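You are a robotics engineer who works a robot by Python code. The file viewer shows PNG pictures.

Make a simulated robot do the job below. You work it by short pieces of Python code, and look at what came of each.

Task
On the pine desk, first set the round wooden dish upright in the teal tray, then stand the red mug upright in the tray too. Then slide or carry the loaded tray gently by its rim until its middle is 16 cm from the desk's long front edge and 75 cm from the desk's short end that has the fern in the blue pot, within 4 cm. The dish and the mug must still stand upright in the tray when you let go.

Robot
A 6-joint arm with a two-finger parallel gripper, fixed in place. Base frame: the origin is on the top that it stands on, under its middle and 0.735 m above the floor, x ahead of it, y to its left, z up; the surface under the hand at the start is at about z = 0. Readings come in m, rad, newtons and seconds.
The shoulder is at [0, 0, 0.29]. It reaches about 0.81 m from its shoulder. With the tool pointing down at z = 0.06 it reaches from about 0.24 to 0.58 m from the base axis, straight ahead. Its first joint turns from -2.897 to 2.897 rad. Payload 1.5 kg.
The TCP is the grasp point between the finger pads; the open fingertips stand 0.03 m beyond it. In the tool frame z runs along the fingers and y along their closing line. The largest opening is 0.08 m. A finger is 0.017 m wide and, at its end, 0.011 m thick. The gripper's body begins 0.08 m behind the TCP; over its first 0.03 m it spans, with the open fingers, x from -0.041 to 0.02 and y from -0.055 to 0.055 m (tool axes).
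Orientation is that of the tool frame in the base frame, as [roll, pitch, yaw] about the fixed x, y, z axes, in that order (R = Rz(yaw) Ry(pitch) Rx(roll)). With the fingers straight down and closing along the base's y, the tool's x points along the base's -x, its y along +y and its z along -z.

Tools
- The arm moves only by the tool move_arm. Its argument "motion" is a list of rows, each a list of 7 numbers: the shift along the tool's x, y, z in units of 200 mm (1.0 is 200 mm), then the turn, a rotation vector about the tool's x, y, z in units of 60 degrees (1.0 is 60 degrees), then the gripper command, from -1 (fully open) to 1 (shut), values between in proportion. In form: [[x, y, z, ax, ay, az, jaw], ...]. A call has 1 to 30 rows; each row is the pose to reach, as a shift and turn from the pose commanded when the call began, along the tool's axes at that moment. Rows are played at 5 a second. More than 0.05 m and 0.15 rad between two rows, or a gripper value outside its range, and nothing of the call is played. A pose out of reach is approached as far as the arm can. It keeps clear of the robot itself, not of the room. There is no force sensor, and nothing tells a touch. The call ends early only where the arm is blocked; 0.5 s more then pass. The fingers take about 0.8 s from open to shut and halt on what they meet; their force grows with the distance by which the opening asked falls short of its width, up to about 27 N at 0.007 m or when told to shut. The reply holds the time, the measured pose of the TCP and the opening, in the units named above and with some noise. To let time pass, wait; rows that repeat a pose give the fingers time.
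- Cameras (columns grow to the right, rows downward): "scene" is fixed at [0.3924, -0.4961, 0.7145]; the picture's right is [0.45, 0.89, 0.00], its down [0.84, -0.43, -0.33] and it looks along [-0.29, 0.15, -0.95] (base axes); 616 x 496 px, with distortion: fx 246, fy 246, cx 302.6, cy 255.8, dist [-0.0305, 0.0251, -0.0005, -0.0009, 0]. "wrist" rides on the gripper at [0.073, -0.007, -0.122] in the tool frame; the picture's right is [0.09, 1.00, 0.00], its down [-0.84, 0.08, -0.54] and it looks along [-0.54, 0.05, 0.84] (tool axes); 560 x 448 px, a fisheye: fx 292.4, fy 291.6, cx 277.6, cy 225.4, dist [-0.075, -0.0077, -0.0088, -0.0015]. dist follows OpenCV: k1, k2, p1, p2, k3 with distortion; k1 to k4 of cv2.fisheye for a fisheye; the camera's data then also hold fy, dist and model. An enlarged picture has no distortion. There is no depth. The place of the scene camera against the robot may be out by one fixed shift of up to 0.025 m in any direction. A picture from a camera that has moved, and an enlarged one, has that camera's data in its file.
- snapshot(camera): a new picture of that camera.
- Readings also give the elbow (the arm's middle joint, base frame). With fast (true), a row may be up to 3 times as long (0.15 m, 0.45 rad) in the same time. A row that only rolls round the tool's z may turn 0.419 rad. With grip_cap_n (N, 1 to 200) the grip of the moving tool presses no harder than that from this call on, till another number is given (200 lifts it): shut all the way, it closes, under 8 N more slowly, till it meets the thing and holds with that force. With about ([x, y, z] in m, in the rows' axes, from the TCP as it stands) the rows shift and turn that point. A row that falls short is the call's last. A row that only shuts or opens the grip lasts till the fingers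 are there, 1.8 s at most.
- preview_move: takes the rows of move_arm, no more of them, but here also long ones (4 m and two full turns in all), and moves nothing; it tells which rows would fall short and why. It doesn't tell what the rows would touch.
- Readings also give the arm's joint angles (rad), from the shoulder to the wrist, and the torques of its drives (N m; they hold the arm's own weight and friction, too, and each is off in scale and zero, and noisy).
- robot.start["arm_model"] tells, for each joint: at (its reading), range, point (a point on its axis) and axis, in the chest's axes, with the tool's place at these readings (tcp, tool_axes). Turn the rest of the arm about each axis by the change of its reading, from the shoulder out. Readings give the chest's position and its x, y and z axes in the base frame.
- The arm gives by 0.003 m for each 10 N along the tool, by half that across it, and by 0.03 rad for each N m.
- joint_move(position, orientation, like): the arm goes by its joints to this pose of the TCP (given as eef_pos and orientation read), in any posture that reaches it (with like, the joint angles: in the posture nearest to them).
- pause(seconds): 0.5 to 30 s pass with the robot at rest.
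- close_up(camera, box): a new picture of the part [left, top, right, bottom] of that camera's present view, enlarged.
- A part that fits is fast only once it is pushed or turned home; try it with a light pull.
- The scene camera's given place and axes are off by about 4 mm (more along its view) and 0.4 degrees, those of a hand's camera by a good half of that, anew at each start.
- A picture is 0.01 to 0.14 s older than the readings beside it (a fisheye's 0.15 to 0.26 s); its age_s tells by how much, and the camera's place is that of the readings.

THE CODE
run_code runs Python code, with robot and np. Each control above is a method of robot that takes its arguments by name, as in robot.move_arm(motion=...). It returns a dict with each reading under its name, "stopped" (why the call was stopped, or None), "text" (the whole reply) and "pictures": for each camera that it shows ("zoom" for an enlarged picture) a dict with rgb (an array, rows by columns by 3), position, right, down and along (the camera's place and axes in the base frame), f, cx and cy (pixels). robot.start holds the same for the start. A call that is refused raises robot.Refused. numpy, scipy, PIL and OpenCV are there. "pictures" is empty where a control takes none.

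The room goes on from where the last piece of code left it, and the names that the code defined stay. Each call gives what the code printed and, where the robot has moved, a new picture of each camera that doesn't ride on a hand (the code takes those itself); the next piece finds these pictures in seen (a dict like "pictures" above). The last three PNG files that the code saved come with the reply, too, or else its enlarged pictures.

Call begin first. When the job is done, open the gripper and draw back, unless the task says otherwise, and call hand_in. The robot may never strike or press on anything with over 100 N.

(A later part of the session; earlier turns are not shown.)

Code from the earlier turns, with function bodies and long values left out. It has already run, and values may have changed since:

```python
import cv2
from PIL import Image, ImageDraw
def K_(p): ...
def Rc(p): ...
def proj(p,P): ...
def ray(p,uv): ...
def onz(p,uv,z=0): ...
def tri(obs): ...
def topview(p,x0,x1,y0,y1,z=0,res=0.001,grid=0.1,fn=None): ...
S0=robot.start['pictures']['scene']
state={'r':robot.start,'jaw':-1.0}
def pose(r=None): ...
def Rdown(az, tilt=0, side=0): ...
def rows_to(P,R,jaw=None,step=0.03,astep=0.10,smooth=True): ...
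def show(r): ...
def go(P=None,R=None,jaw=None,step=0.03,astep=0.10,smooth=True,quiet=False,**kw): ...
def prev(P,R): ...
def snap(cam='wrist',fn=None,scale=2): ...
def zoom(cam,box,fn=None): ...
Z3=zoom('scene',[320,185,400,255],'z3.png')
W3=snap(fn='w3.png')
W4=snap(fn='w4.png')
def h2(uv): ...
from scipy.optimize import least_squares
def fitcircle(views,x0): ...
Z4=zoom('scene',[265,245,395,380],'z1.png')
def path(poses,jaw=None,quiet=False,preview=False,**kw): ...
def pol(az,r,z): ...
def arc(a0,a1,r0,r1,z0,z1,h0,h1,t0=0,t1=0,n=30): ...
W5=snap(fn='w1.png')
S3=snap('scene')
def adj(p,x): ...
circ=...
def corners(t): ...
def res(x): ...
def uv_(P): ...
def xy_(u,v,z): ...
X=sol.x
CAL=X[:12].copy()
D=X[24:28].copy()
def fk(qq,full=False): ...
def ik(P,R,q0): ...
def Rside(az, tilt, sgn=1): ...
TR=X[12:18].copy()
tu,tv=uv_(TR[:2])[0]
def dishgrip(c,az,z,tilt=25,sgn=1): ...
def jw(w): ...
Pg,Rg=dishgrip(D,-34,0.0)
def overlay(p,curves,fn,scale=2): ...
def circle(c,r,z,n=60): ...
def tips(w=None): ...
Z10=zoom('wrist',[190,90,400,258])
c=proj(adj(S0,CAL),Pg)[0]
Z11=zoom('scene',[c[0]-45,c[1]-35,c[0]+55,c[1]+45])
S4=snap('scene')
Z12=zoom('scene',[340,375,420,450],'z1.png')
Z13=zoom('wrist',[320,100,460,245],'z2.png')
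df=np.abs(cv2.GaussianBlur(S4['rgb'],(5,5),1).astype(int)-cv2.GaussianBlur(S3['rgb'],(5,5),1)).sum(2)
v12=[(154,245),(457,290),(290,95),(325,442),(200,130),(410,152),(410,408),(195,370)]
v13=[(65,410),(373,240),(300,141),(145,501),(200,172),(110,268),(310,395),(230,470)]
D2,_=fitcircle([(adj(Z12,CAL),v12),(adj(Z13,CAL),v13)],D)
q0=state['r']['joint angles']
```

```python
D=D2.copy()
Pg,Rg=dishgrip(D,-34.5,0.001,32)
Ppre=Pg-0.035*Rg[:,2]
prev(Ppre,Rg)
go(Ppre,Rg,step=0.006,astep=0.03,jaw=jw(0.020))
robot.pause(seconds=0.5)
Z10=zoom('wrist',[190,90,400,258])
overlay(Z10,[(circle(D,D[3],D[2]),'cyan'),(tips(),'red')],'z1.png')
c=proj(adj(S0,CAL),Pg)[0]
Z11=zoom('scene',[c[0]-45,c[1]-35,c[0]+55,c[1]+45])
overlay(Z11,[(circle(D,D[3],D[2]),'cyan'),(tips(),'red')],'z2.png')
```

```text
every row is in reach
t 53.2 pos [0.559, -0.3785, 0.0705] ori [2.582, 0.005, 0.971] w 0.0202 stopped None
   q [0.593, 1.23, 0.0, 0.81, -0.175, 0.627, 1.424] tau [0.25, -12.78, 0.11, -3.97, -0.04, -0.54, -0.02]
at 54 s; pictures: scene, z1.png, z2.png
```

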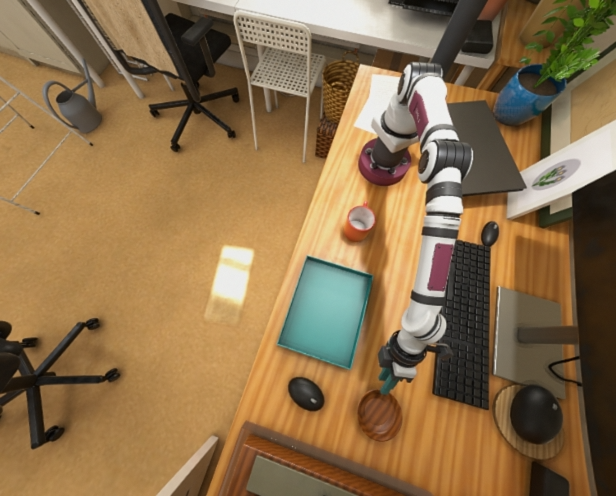

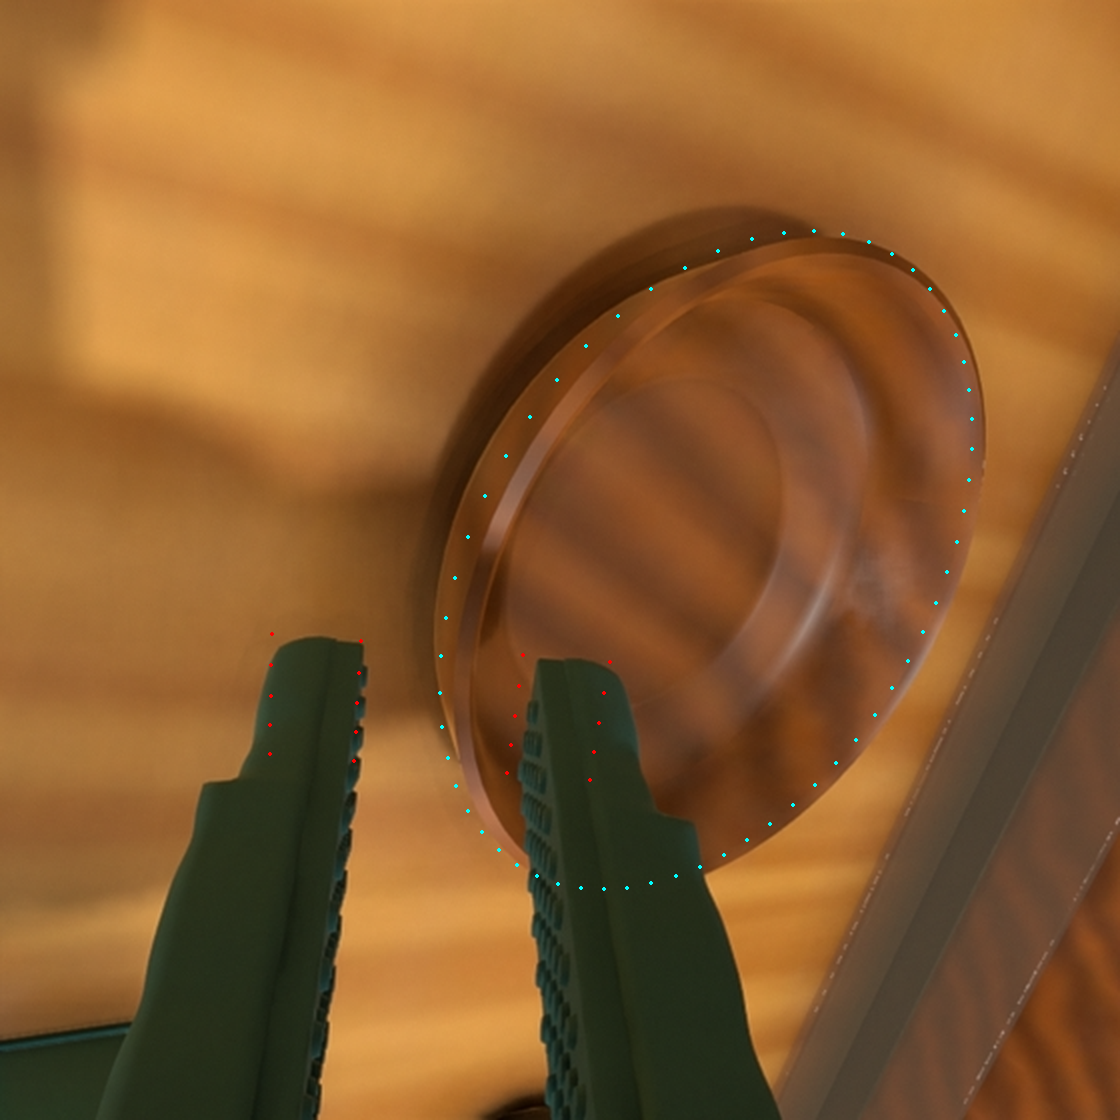

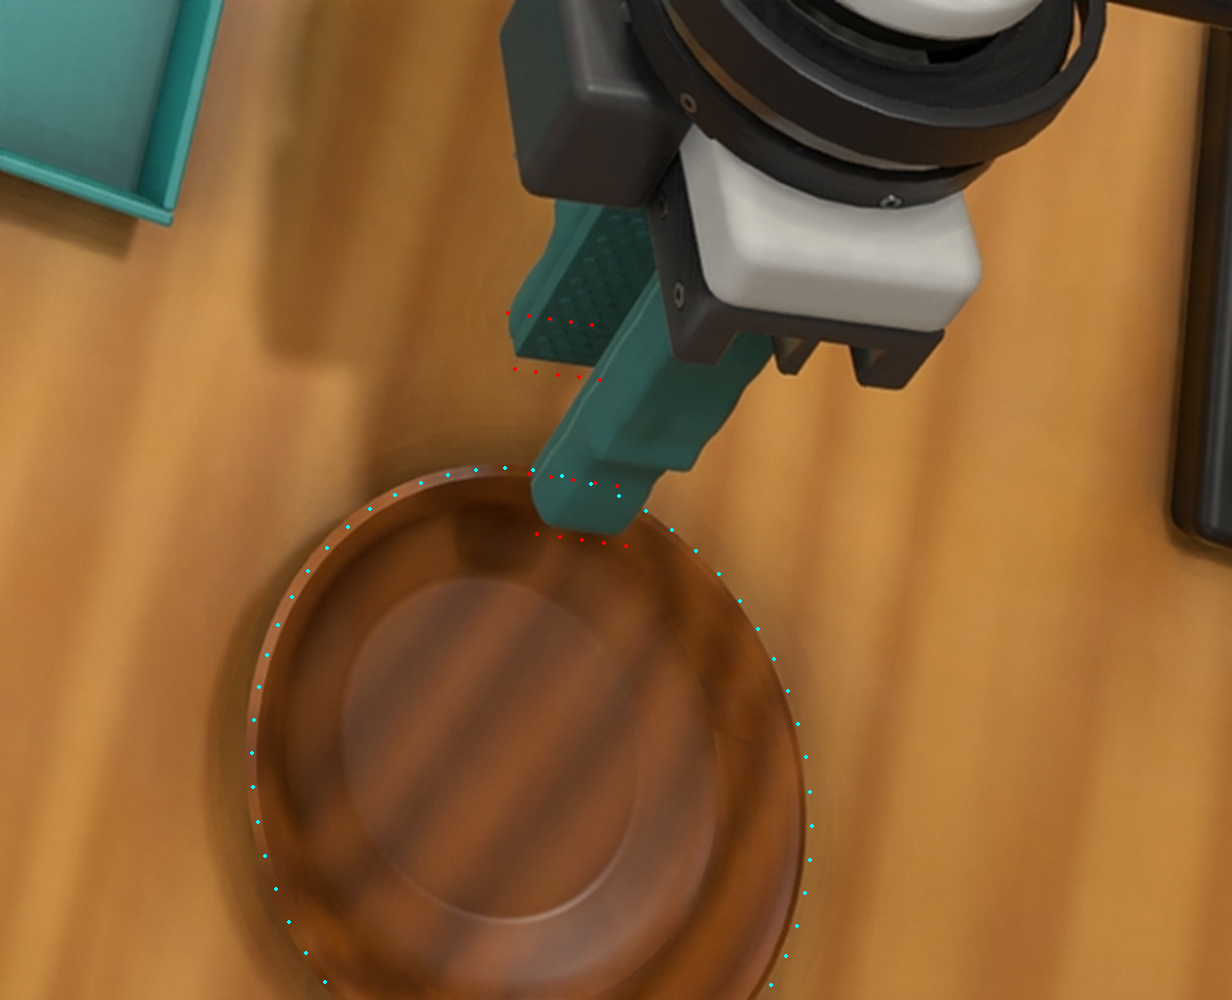

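```python
go(Pg+0.001*pol(-34.5,1,0),Rg,step=0.004)
robot.pause(seconds=0.5)
print(Pg)
Z10=zoom('wrist',[190,90,400,258])
overlay(Z10,[(circle(D,D[3],D[2]),'cyan'),(tips(),'red')],'z1.png')
Z11=zoom('scene',[c[0]-45,c[1]-35,c[0]+55,c[1]+45])
overlay(Z11,[(circle(D,D[3],D[2]),'cyan'),(tips(),'red')],'z2.png')
```

```text
t 56.9 pos [0.5762, -0.3909, 0.0419] ori [2.582, 0.0, 0.968] w 0.0202 stopped None
   q [0.595, 1.466, 0.0, 0.426, -0.215, 0.801, 1.375] tau [0.02, -13.72, 0.16, -3.92, -0.01, -0.52, 0.0]
[ 0.5749 -0.39    0.0409]
at 57 s; pictures: scene, z1.png, z2.png
```

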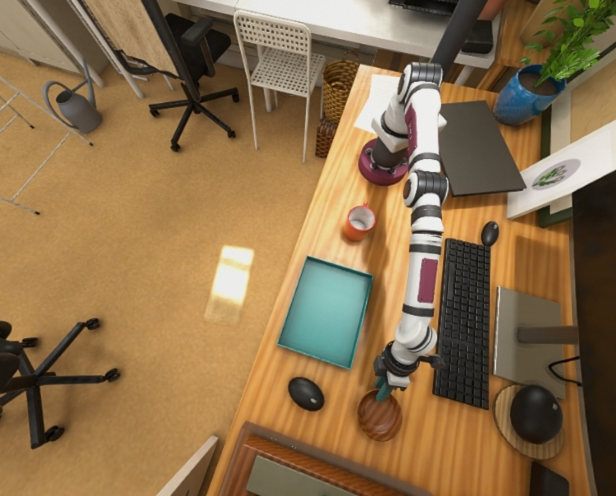

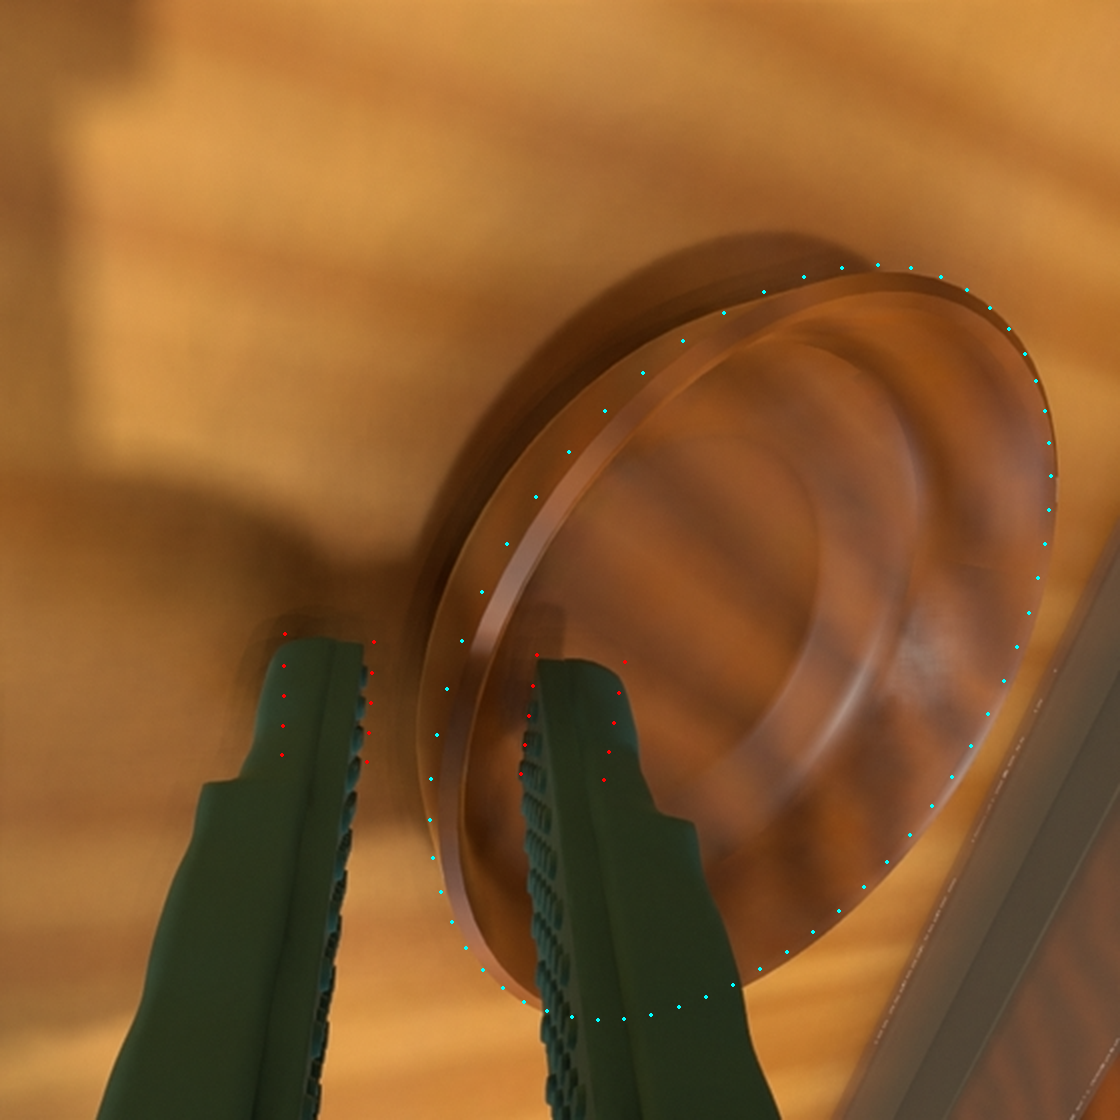

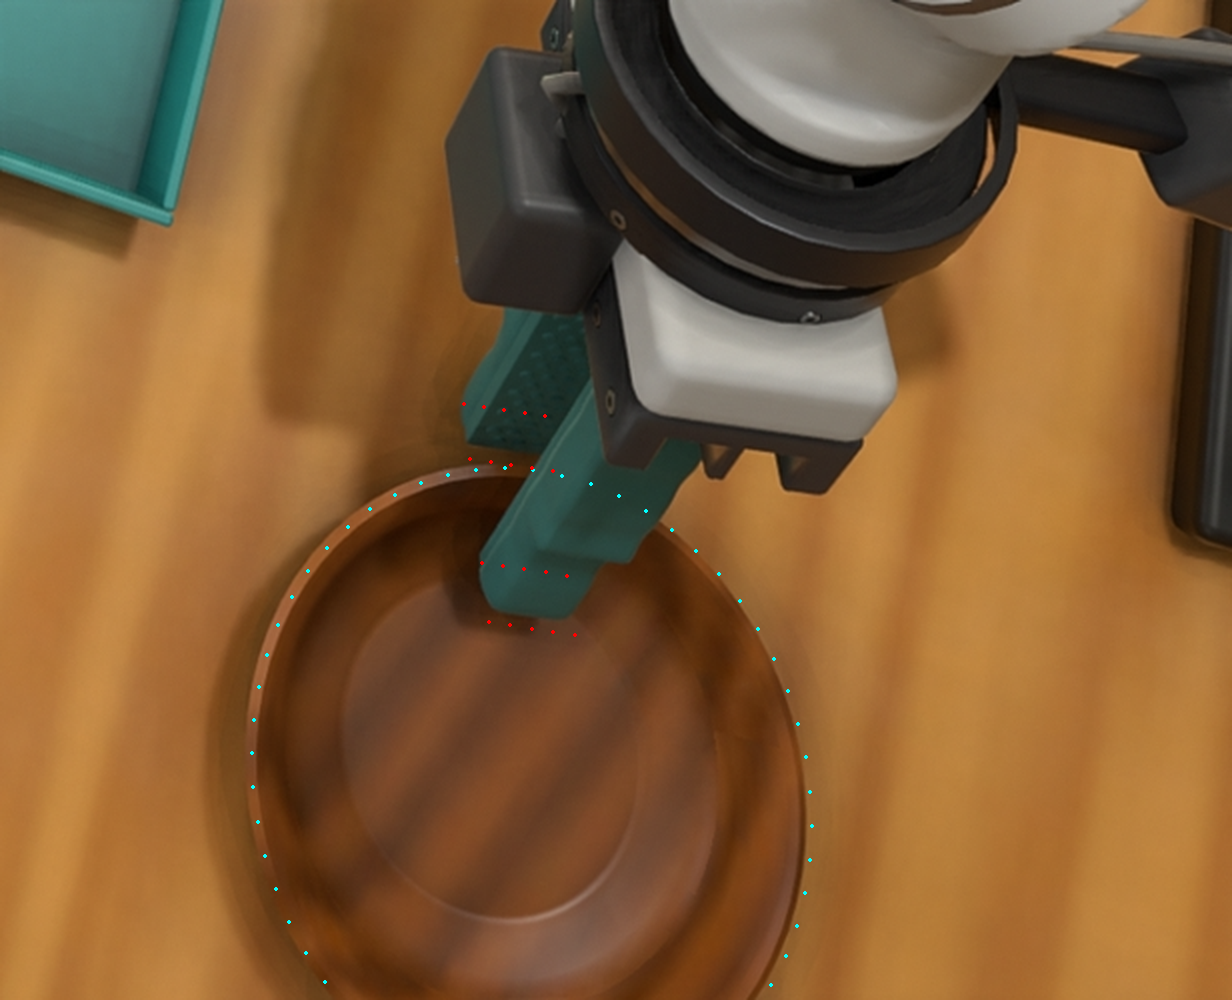

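```python
def grip(j1,n=6,hold=3,**kw):
    j0=state['jaw']; rows=[[0,0,0,0,0,0,float(j0+(j1-j0)*(i+1)/n)] for i in range(n)]+[[0,0,0,0,0,0,float(j1)]]*hold
    r=robot.move_arm(motion=rows,**kw); state['r']=r; state['jaw']=j1; show(r); return r
grip(1.0,n=5)
Za=zoom('wrist',[190,90,400,258],'z1.png')
P0,R0=pose()
go(P0+[0,0,0.04]-0.02*pol(-34.5,1,0),R0,step=0.006)
robot.pause(seconds=0.5)
Zb=zoom('wrist',[190,90,400,258],'z2.png')
Zc=zoom('scene',[c[0]-45,c[1]-35,c[0]+55,c[1]+45],'z3.png')
```

```text
t 60.4 pos [0.5762, -0.3908, 0.0419] ori [2.582, 0.001, 0.968] w 0.0041 stopped None
   q [0.595, 1.466, 0.0, 0.426, -0.216, 0.801, 1.374] tau [0.22, -13.73, 0.27, -4.6, -0.06, -0.53, -0.04]
t 63.0 pos [0.5602, -0.3789, 0.0818] ori [2.582, 0.001, 0.968] w 0.0041 stopped None
   q [0.595, 1.215, 0.0, 0.805, -0.176, 0.653, 1.419] tau [0.1, -13.13, 0.24, -4.45, -0.04, -0.53, -0.05]
at 64 s; pictures: scene, z1.png, z2.png, z3.png
```

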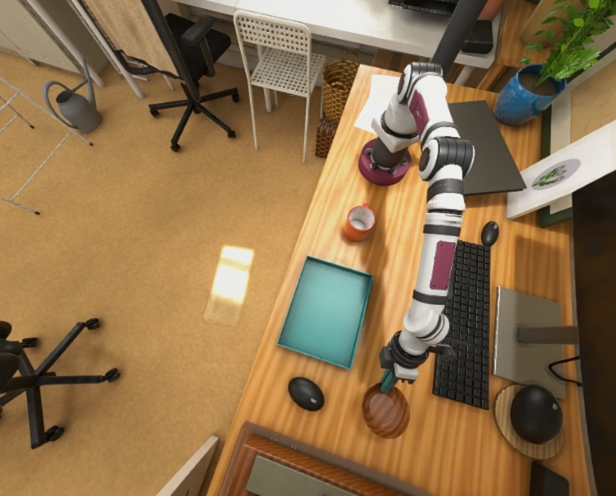

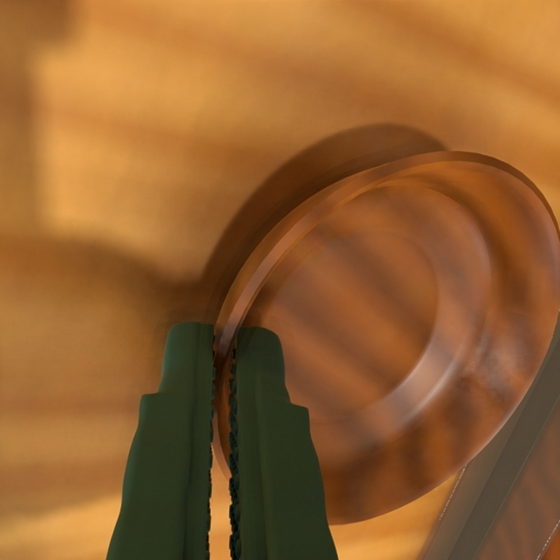

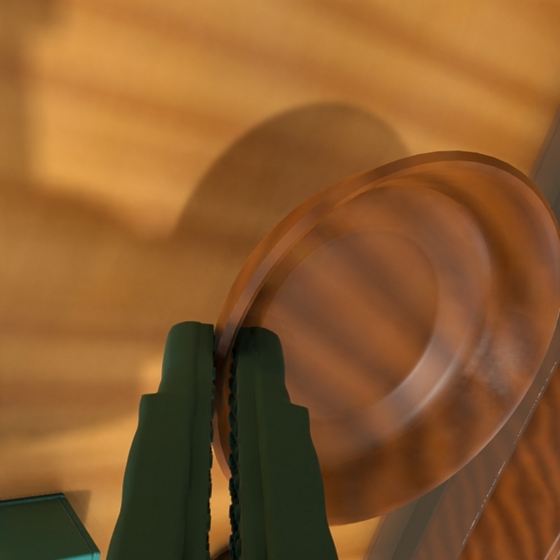

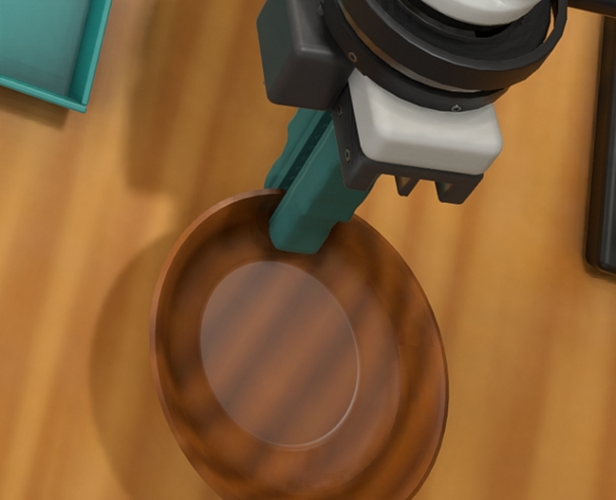

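```python
def fit3d(views,c0,r):
    def f(x):
        n=np.array([x[3],x[4],1.]); n/=np.linalg.norm(n); out=[]
        for p,uvs in views:
            q=adj(p,CAL); d=ray(q,uvs); t=((x[:3]-q['position'])@n)/(d@n); Pp=q['position']+d*t[:,None]
            out+=list(np.linalg.norm(Pp-x[:3],axis=1)-r)
        return np.array(out)
    s=least_squares(f,np.r_[c0,0,0],x_scale=[.01,.01,.01,.1,.1]); n=np.array([s.x[3],s.x[4],1.]); n/=np.linalg.norm(n)
    return s.x[:3],n,np.round(s.fun*1000,1)
vb=[(458,151),(400,160),(330,192),(270,243),(232,305),(520,168),(554,210),(545,375),(500,437),(420,499),(345,524)]
vc=[(150,330),(160,260),(200,211),(255,190),(370,229),(420,290),(448,390),(435,470),(170,420),(225,487)]
P1,R1=pose()
for views in ([(Zb,vb),(Zc,vc)],[(Zb,vb)],[(Zc,vc)]):
    cc,n,e=fit3d(views,[0.61,-0.41,0.075],0.0542); print(cc,n,np.degrees(np.arccos(n[2])),e); print('  tool',R1.T@(cc-P1),R1.T@n)
```

```text
[ 0.6046 -0.4141  0.0784] [-0.1976  0.1102  0.9741] 13.078386977380804 [ 1.   0.4  0.1 -0.3 -1.8  1.2  0.1  0.2 -0.2 -0.1 -0.1 -0.1  1.5  0.8 -0.1 -1.  -1.  -0.9  0.2 -0.5 -2.7]
  tool [-0.0038  0.0461  0.0329] [-0.0223  0.3261 -0.9451]
[ 0.6068 -0.415   0.0779] [-0.1725  0.1192  0.9778] 12.104027275039325 [ 0.1 -0.3  0.   0.4 -0.4  0.4 -0.5  0.4 -0.2 -0.2  0.2]
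  tool [-0.0034  0.0478  0.0345] [-0.0006  0.3413 -0.9399]
[ 0.6051 -0.4129  0.0725] [-0.3222  0.1594  0.9332] 21.068092908664468 [-0.5  0.4 -0.2 -0.1  0.3  0.  -0.6  0.5  0.7 -0.5]
  tool [-0.0026  0.0427  0.0377] [-0.0523  0.1938 -0.9796]
at 64 s; pictures: none, as the robot has not moved
```

```python
ct=np.array([-0.0035,0.047,0.034])
def dishpose(cxy,zbase,az,tilt=19.6):
    R=Rside(az,tilt,1); return np.r_[cxy[:2],zbase+0.031]-R@ct,R
Dp=xy_(tu+0.036,tv+0.030,0)
Pa,Ra=dishpose(xy_(0.68,0.12,0),0.085,-32,22)
Pb,Rb=dishpose(Dp,0.075,-25)
Pc,Rc_=dishpose(Dp,0.02,-25)
for P,R in ((Pa,Ra),(Pb,Rb),(Pc,Rc_)): print(P,*ik(P,R,state['r']['joint angles']))
go(Pa,Ra,step=0.012,astep=0.04)
go(Pb,Rb,step=0.015)
go(Pc,Rc_,step=0.01)
robot.pause(seconds=0.5)
W9=snap(fn='w1.png')
Zc=zoom('scene',[265,245,395,380],'z3.png')
Zb=zoom('wrist',[190,90,400,258],'z2.png')
```

```text
[ 0.5198 -0.3632  0.1299] [ 0.6176  1.0668  0.      0.8618 -0.2274  0.9685  1.2384] 1.3487370850842003e-11
[ 0.3436 -0.3943  0.1223] [0.9212 0.7311 0.     1.5464 0.1173 0.671  0.6925] 8.399423808755956e-13
[ 0.3436 -0.3943  0.0673] [0.9212 0.8464 0.     1.5576 0.2258 0.5309 0.6484] 8.47007952652911e-11
t 65.6 pos [0.5194, -0.3648, 0.1297] ori [2.749, -0.002, 1.011] w 0.0042 stopped None
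   q [0.621, 1.063, 0.0, 0.876, -0.215, 0.949, 1.237] tau [0.16, -12.21, 0.29, -4.57, -0.08, -0.34, -0.06]
t 69.5 pos [0.3434, -0.3919, 0.1231] ori [2.808, -0.003, 1.135] w 0.0042 stopped None
   q [0.918, 0.728, 0.0, 1.545, 0.106, 0.682, 0.7] tau [0.66, -9.76, 0.25, -3.83, 0.0, -0.15, -0.08]
t 71.6 pos [0.3448, -0.3959, 0.0666] ori [2.801, -0.002, 1.137] w 0.0043 stopped None
   q [0.925, 0.853, 0.0, 1.543, 0.222, 0.543, 0.644] tau [0.11, -10.43, 0.34, -3.06, 0.13, -0.27, -0.03]
at 72 s; pictures: scene, w1.png, z3.png, z2.png
```

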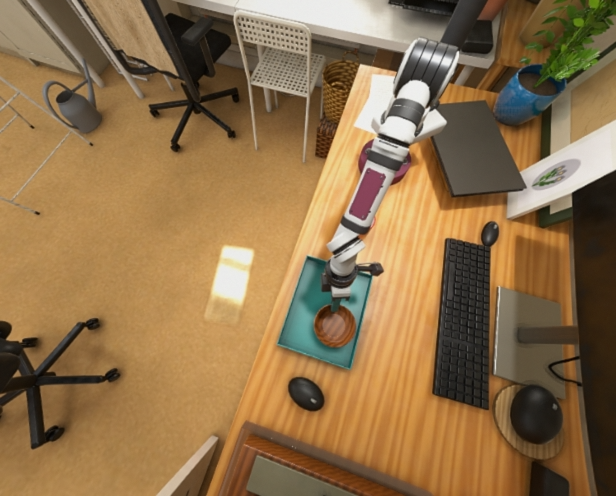

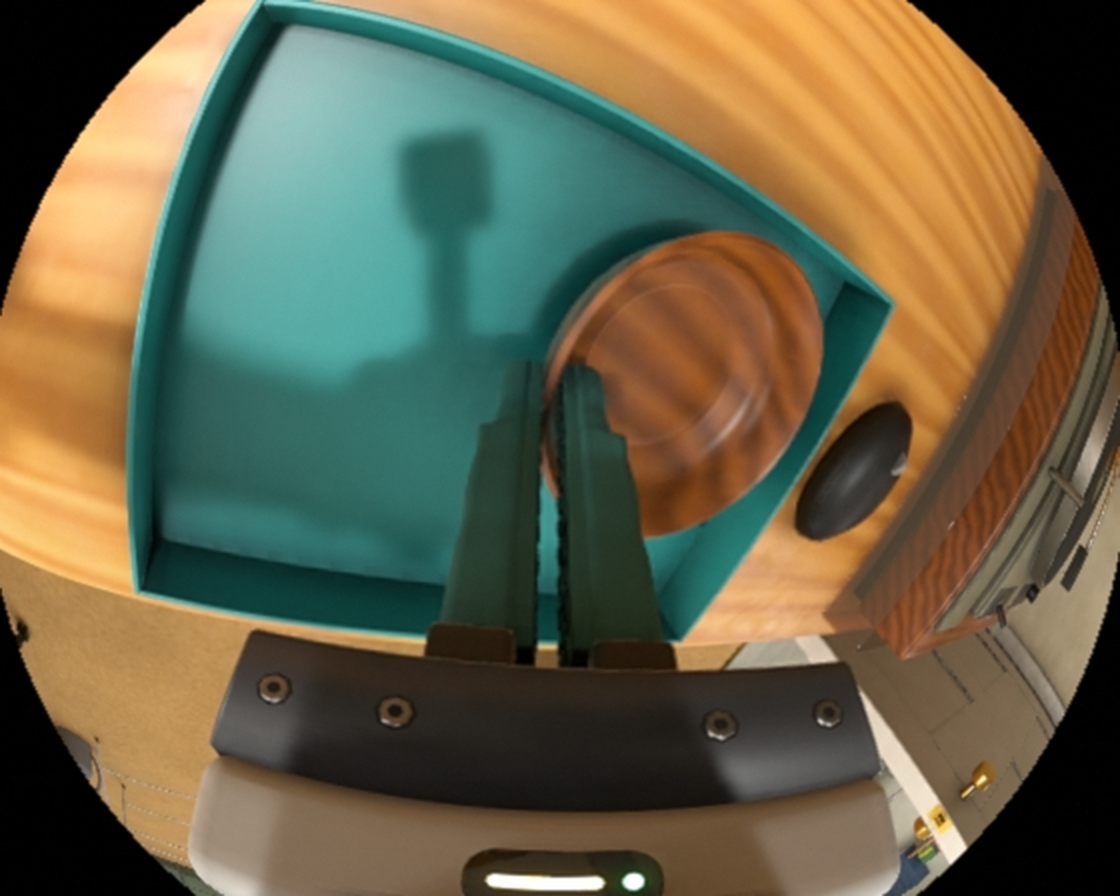

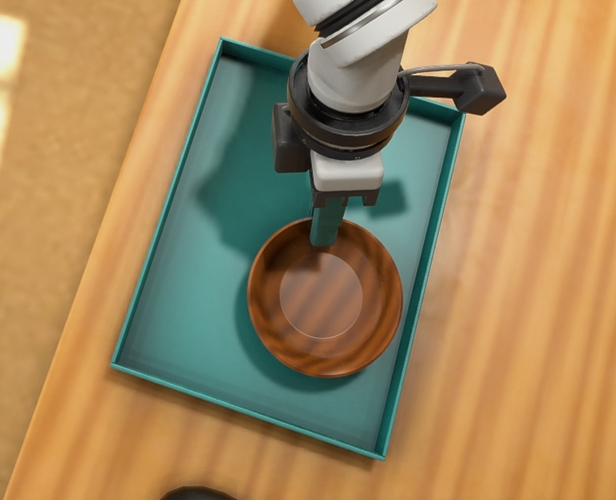

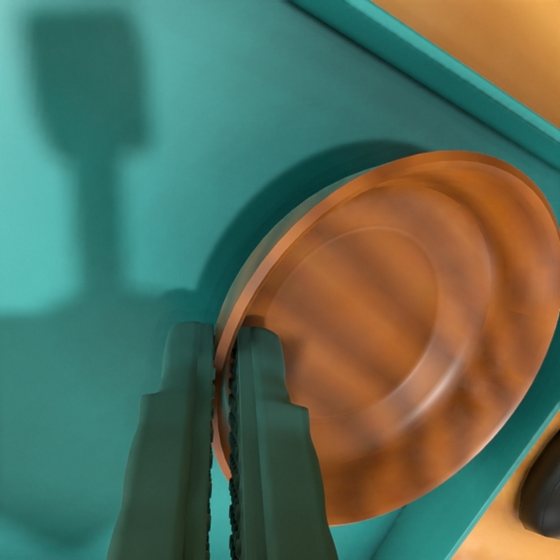

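```python
print(tri([(adj(W9,CAL),h2((290,24))),(adj(Z4,CAL),(449,124)),(adj(W3,CAL),h2((650,110)))]))
def dz(d,n=3):
    p0,R0=pose(); rows=[[float(a) for a in R0.T@np.array([0,0,d*(i+1)/n])/0.2]+[0,0,0,state['jaw']] for i in range(n)]
    r=robot.move_arm(motion=rows); state['r']=r; print(r['eef_pos'],r['orientation'],r['width'],r['joint torques'],r['stopped']); return r
dz(-0.010,6)
for i in range(4):
    dz(-0.0015)
Zb=zoom('wrist',[190,90,400,258],'z2.png')
```

```text
(array([ 0.3276, -0.266 ,  0.0137]), [array([-6.5,  3.5]), array([1. , 2.6]), array([1.3, 1.2])])
[0.3439, -0.3958, 0.0573] [2.801, -0.002, 1.136] 0.004 [0.12, -10.87, 0.27, -3.3, 0.1, -0.27, -0.03] None
[0.3438, -0.3969, 0.0556] [2.801, -0.002, 1.136] 0.004 [0.19, -10.61, 0.23, -3.35, 0.1, -0.22, -0.05] None
[0.3437, -0.3965, 0.0538] [2.8, -0.001, 1.133] 0.004 [0.25, -10.62, 0.2, -3.16, 0.07, -0.23, -0.06] None
[0.3426, -0.3974, 0.0529] [2.8, -0.001, 1.133] 0.004 [0.28, -10.65, 0.13, -3.2, 0.08, -0.23, -0.03] None
[0.3436, -0.3961, 0.0508] [2.798, -0.001, 1.133] 0.004 [0.5, -10.61, 0.13, -3.16, -0.05, -0.05, -0.05] None
at 77 s; pictures: scene, z2.png
```

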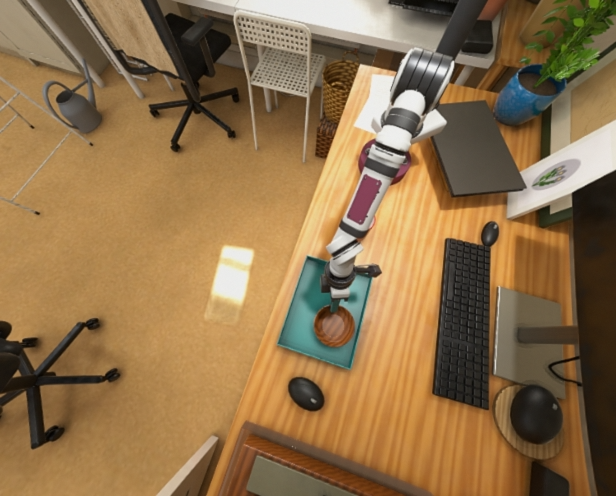

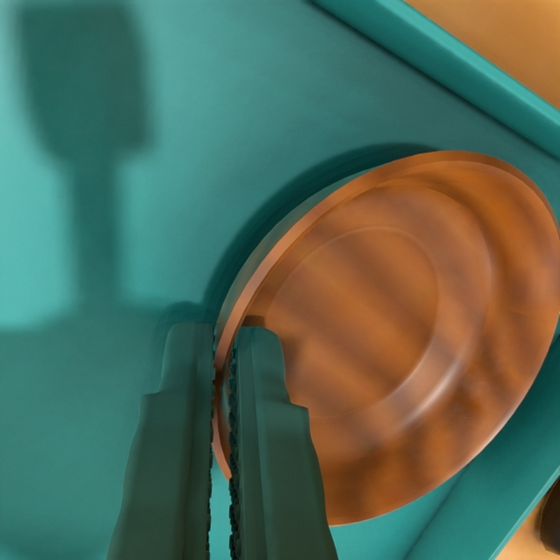

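```python
dz(-0.0005)
grip(jw(0.018),n=5,hold=3)
Zb=zoom('wrist',[190,90,400,258],'z1.png')
P0,R0=pose()
go(P0-0.04*R0[:,2],R0,step=0.006)
go(xy_(0.45,-0.04,0.19),Rside(-40,5,1),step=0.02)
robot.pause(seconds=0.5)
W10=snap(fn='w1.png')
Zc=zoom('scene',[265,245,395,380],'z3.png')
```

```text
[0.3424, -0.3968, 0.0512] [2.796, -0.002, 1.133] 0.004 [0.31, -9.35, 0.25, -2.9, -0.07, 0.01, 0.0] None
t 79.6 pos [0.3424, -0.3967, 0.051] ori [2.794, -0.002, 1.133] w 0.0177 stopped None
   q [0.925, 0.887, 0.0, 1.548, 0.272, 0.496, 0.616] tau [0.25, -10.43, 0.17, -2.97, 0.05, -0.15, -0.04]
t 81.9 pos [0.3313, -0.3904, 0.0876] ori [2.794, -0.002, 1.133] w 0.0177 stopped None
   q [0.941, 0.773, 0.0, 1.618, 0.23, 0.548, 0.62] tau [0.42, -10.42, 0.1, -2.93, 0.13, -0.25, -0.08]
t 83.9 pos [0.2897, -0.3466, 0.1915] ori [3.058, 0.0, 0.877] w 0.0177 stopped None
   q [0.881, 0.531, 0.0, 1.581, -0.283, 1.108, 1.073] tau [0.36, -8.53, 0.15, -3.67, -0.1, -0.05, -0.08]
at 84 s; pictures: scene, z1.png, w1.png, z3.png
```

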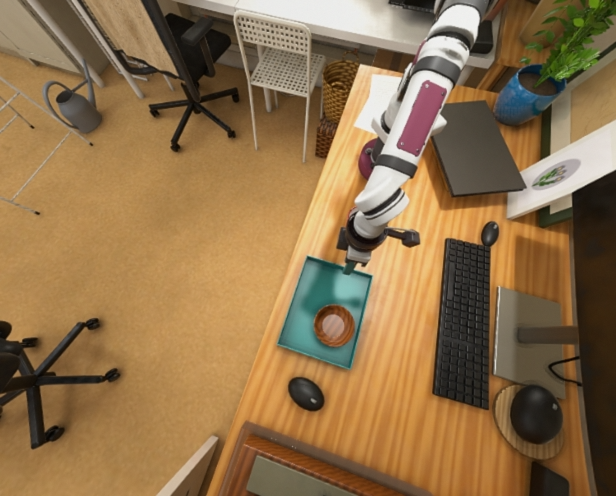

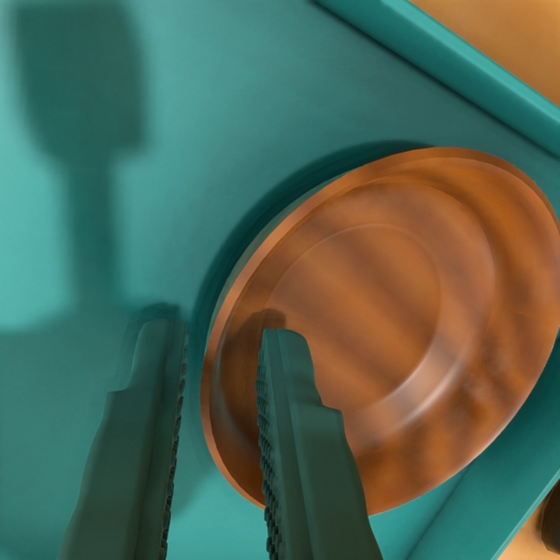

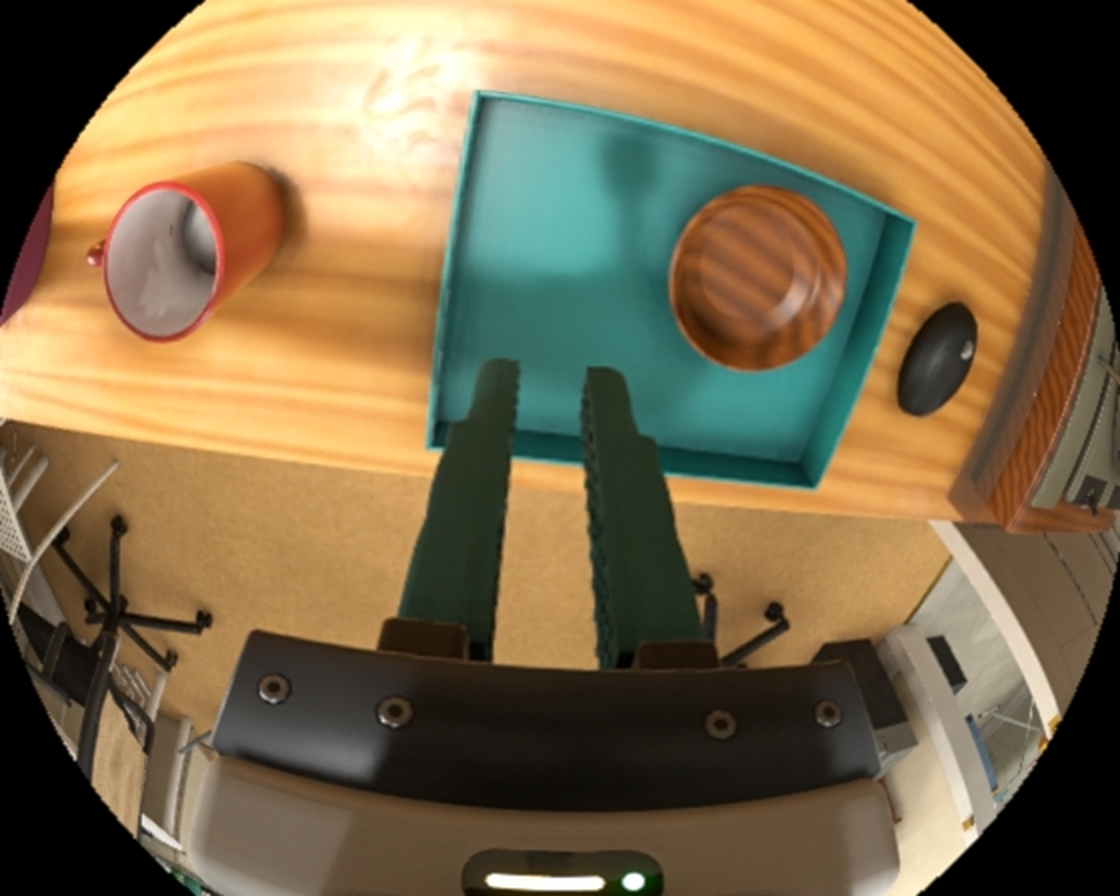

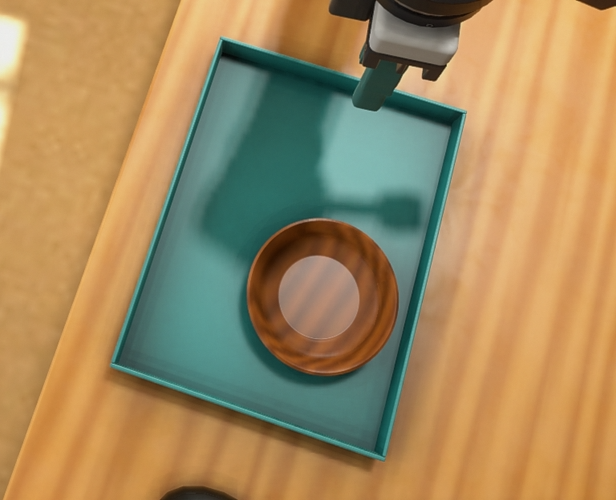

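```python
mv=[(adj(p,CAL),u) for p,u in circ['mug']]+[(adj(W10,CAL),h2([(103,265),(225,250),(162,181),(160,343),(205,203),(203,318)]))]
M,e=fitcircle(mv,X[28:32]); print(M,e)
print('handle',tri([(adj(W4,CAL),h2((547,27))),(adj(W5,CAL),h2((361,143))),(adj(W10,CAL),h2((88,258))),(adj(Z3,CAL),(349,114))]))
Rm=Rside(-45,0,1)
Pm=np.r_[M[:2],M[2]-0.006]+pol(-45,M[3]-0.002,0)
print(Pm,*ik(Pm,Rm,state['r']['joint angles']))
go(Pm+[0,0,0.065],Rm,jaw=jw(0.028),step=0.02)
robot.pause(seconds=0.5)
Z14=zoom('wrist',[130,90,370,282])
overlay(Z14,[(circle(M,M[3],M[2]),'cyan'),(tips(),'red')],'z1.png')
Z15=zoom('scene',[320,185,400,255])
overlay(Z15,[(circle(M,M[3],M[2]),'cyan'),(tips(),'red')],'z2.png')
```

```text
[ 0.1749 -0.2167  0.0884  0.0396] [ 0.1 -0.   1.6 -1.   0.7 -1.4 -0.9 -0.1  0.5  0.7  0.4 -0.8 -0.2  0.3  0.6 -1.4 -0.7  1.6  0.9 -0.1  0.4 -1.2]
handle (array([ 0.1257, -0.1659,  0.0689]), [array([ 0. , -0.1]), array([-0.4, -0.2]), array([-0.5,  0.5]), array([-0.2,  3.1])])
[ 0.2015 -0.2433  0.0824] [ 0.8789  0.4709  0.      2.2027 -0.1384  0.5422  1.3392] 2.7519172110114797e-09
t 87.0 pos [0.2024, -0.242, 0.145] ori [3.136, 0.004, 0.786] w 0.0276 stopped None
   q [0.873, 0.288, 0.0, 2.173, -0.208, 0.782, 1.281] tau [0.18, -5.59, 0.23, -2.88, -0.13, 0.05, -0.07]
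at 88 s; pictures: scene, z1.png, z2.png
```

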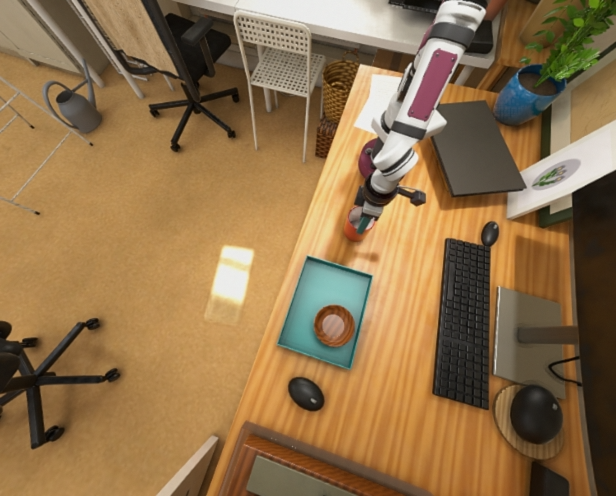

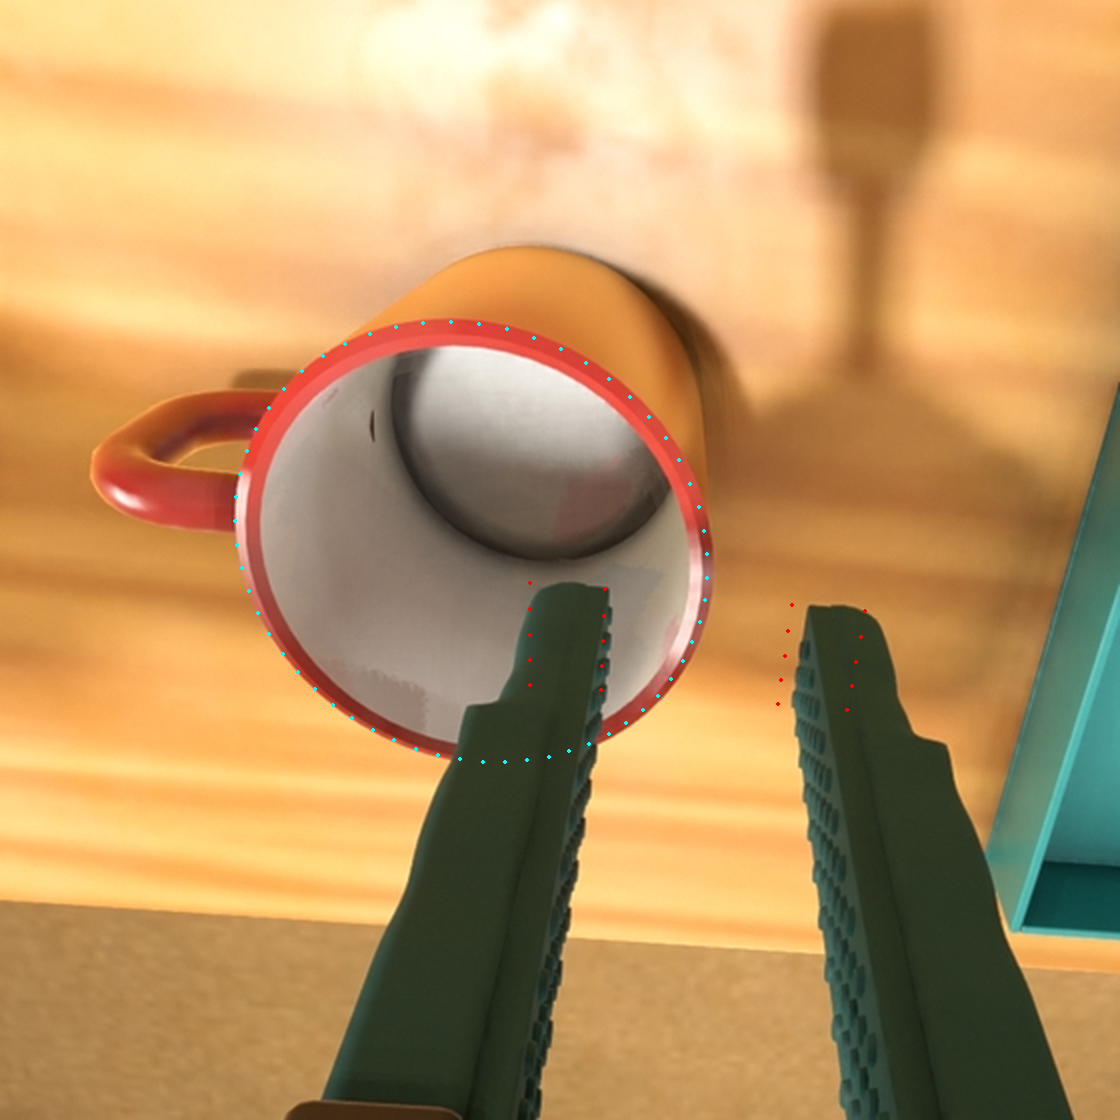

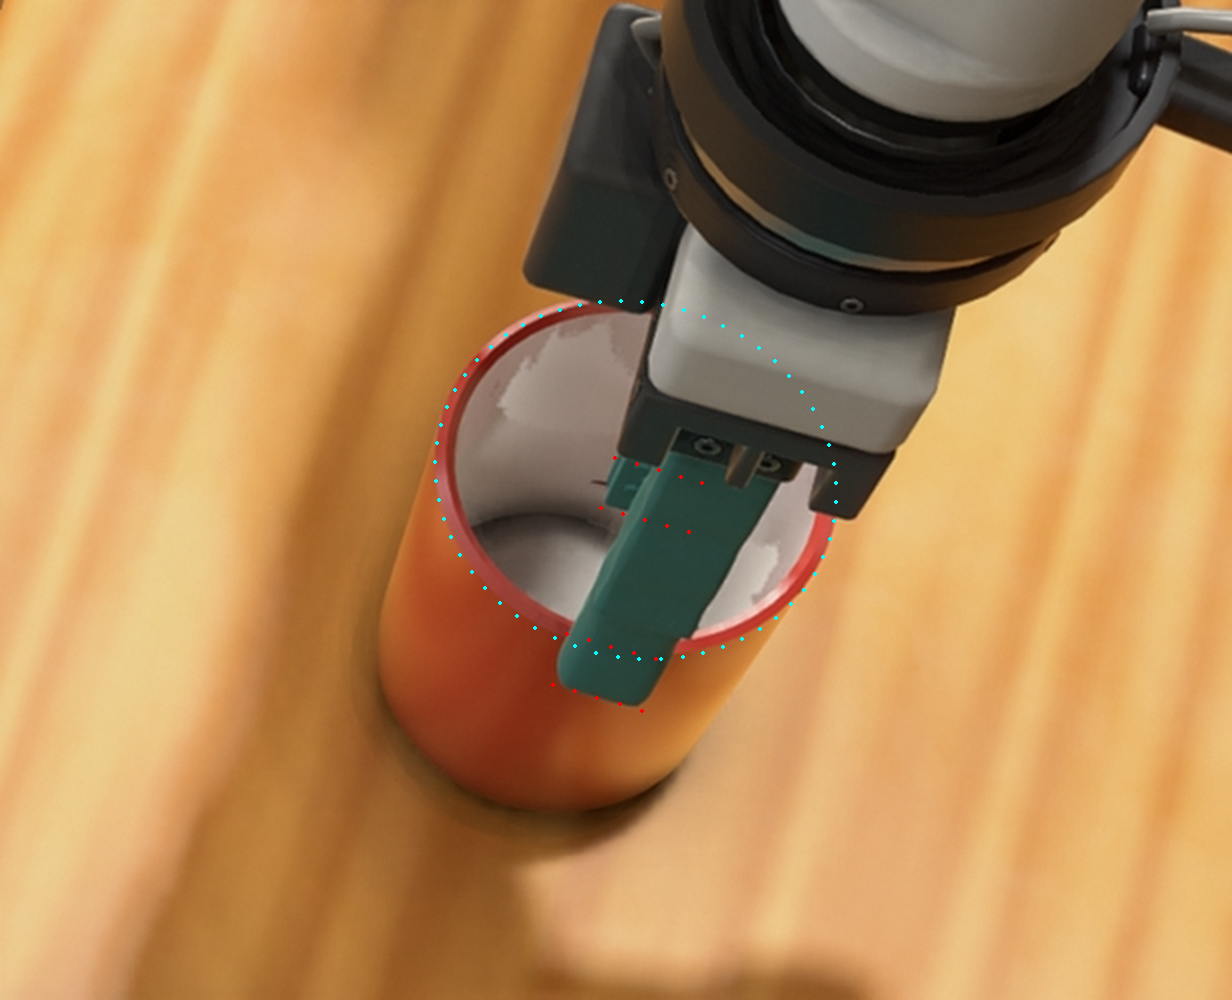

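```python
go(Pm,Rm,step=0.008)
Za=zoom('wrist',[110,90,370,298],'z1.png')
grip(1.0,n=6)
Pgm,Rgm=pose()
go(Pgm+[0,0,0.03],Rgm,step=0.005)
robot.pause(seconds=0.5)
Zb=zoom('wrist',[110,90,370,298],'z2.png')
Zc=zoom('scene',[320,185,400,255],'z3.png')
```

```text
t 90.3 pos [0.2007, -0.2443, 0.0829] ori [3.139, 0.003, 0.778] w 0.0276 stopped None
   q [0.88, 0.468, 0.0, 2.204, -0.143, 0.539, 1.353] tau [0.21, -6.22, 0.13, -1.66, 0.04, -0.07, -0.02]
t 93.7 pos [0.2006, -0.2443, 0.0832] ori [-3.131, -0.004, 0.779] w 0.0059 stopped None
   q [0.883, 0.473, 0.0, 2.192, -0.14, 0.564, 1.332] tau [0.15, -6.4, 0.15, -2.17, 0.01, -0.4, -0.02]
t 95.9 pos [0.2002, -0.2442, 0.1138] ori [3.141, -0.002, 0.78] w 0.0059 stopped None
   q [0.883, 0.38, 0.0, 2.187, -0.169, 0.667, 1.306] tau [0.18, -7.33, 0.27, -2.86, -0.08, 0.1, -0.06]
at 96 s; pictures: scene, z1.png, z2.png, z3.png
```

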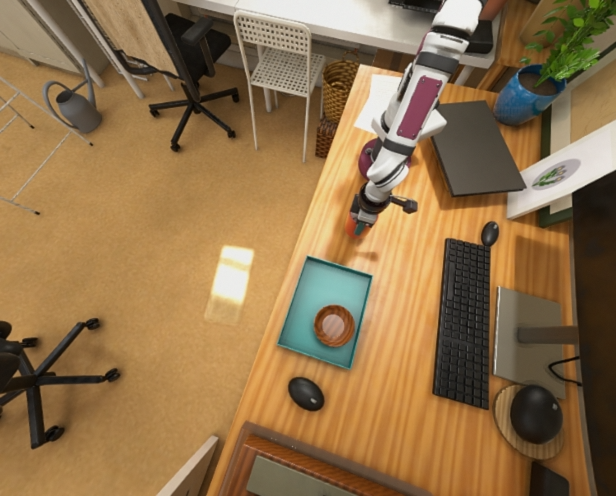

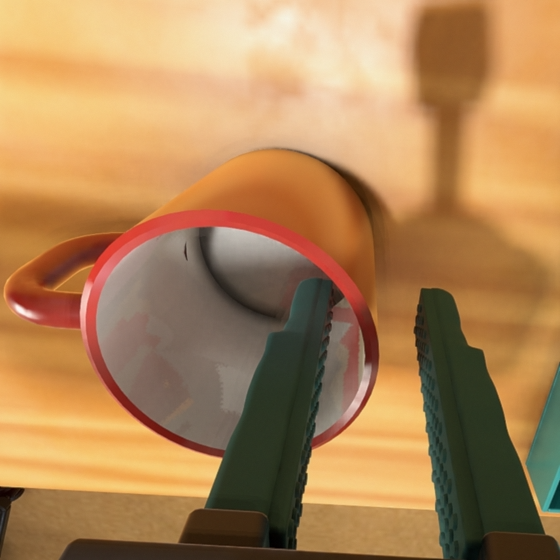

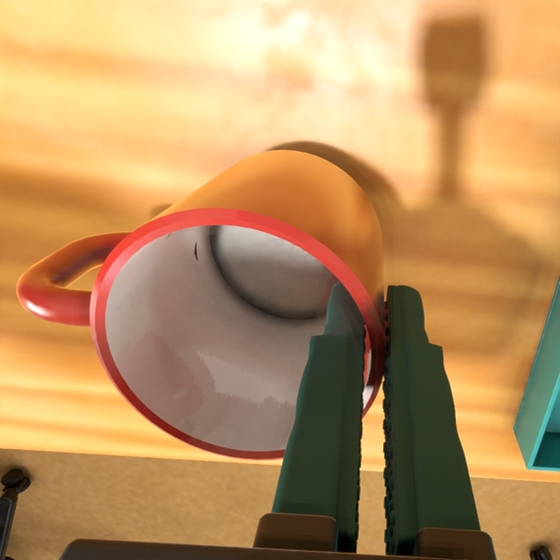

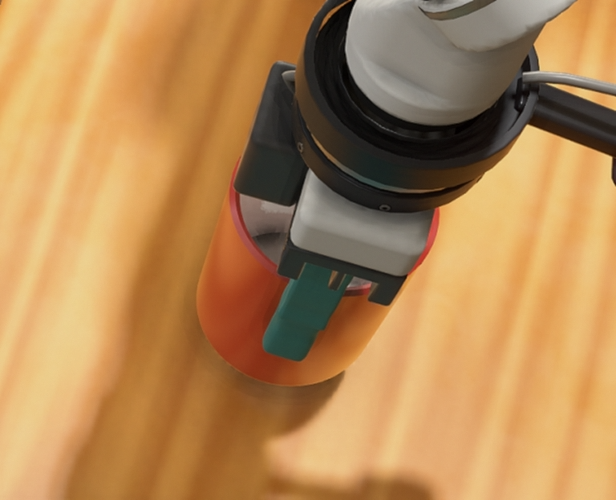

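```python
Mp=xy_(tu-0.050,tv-0.040,0); azm=-17
Rp=Rside(azm,0,1); Pp=Mp+pol(azm,0.036,0)
go(np.r_[Pgm[:2],0.155],Rgm,step=0.012)
go(Pp+[0,0,0.155],Rp,step=0.015,astep=0.05)
robot.pause(seconds=0.5)
W11=snap()
cs=corners(TR)
def rect(cs):
    ks='ABCDA'; return np.vstack([np.linspace(cs[ks[i]],cs[ks[i+1]],20) for i in range(4)])
overlay(W11,[(rect(cs),'yellow'),(circle(Mp,0.04,0.004),'cyan'),(circle(Dp,0.0545,0.034),'lime')],'w1.png')
Zc=zoom('scene',[265,245,395,380])
overlay(Zc,[(rect(cs),'yellow'),(circle(Mp,0.04,0.004),'cyan'),(circle(Dp,0.0545,0.034),'lime')],'z1.png')
```

```text
t 97.9 pos [0.2004, -0.245, 0.1545] ori [-3.13, -0.003, 0.778] w 0.0059 stopped None
   q [0.885, 0.279, 0.0, 2.14, -0.22, 0.857, 1.25] tau [0.23, -6.53, 0.18, -3.29, -0.03, 0.03, -0.03]
t 102.7 pos [0.3181, -0.4187, 0.1545] ori [3.141, -0.003, 1.272] w 0.0059 stopped None
   q [0.922, 0.902, 0.0, 1.037, -0.403, 1.422, 0.541] tau [-0.23, -13.23, 0.2, -4.6, -0.15, 0.15, -0.02]
at 103 s; pictures: scene, w1.png, z1.png
```

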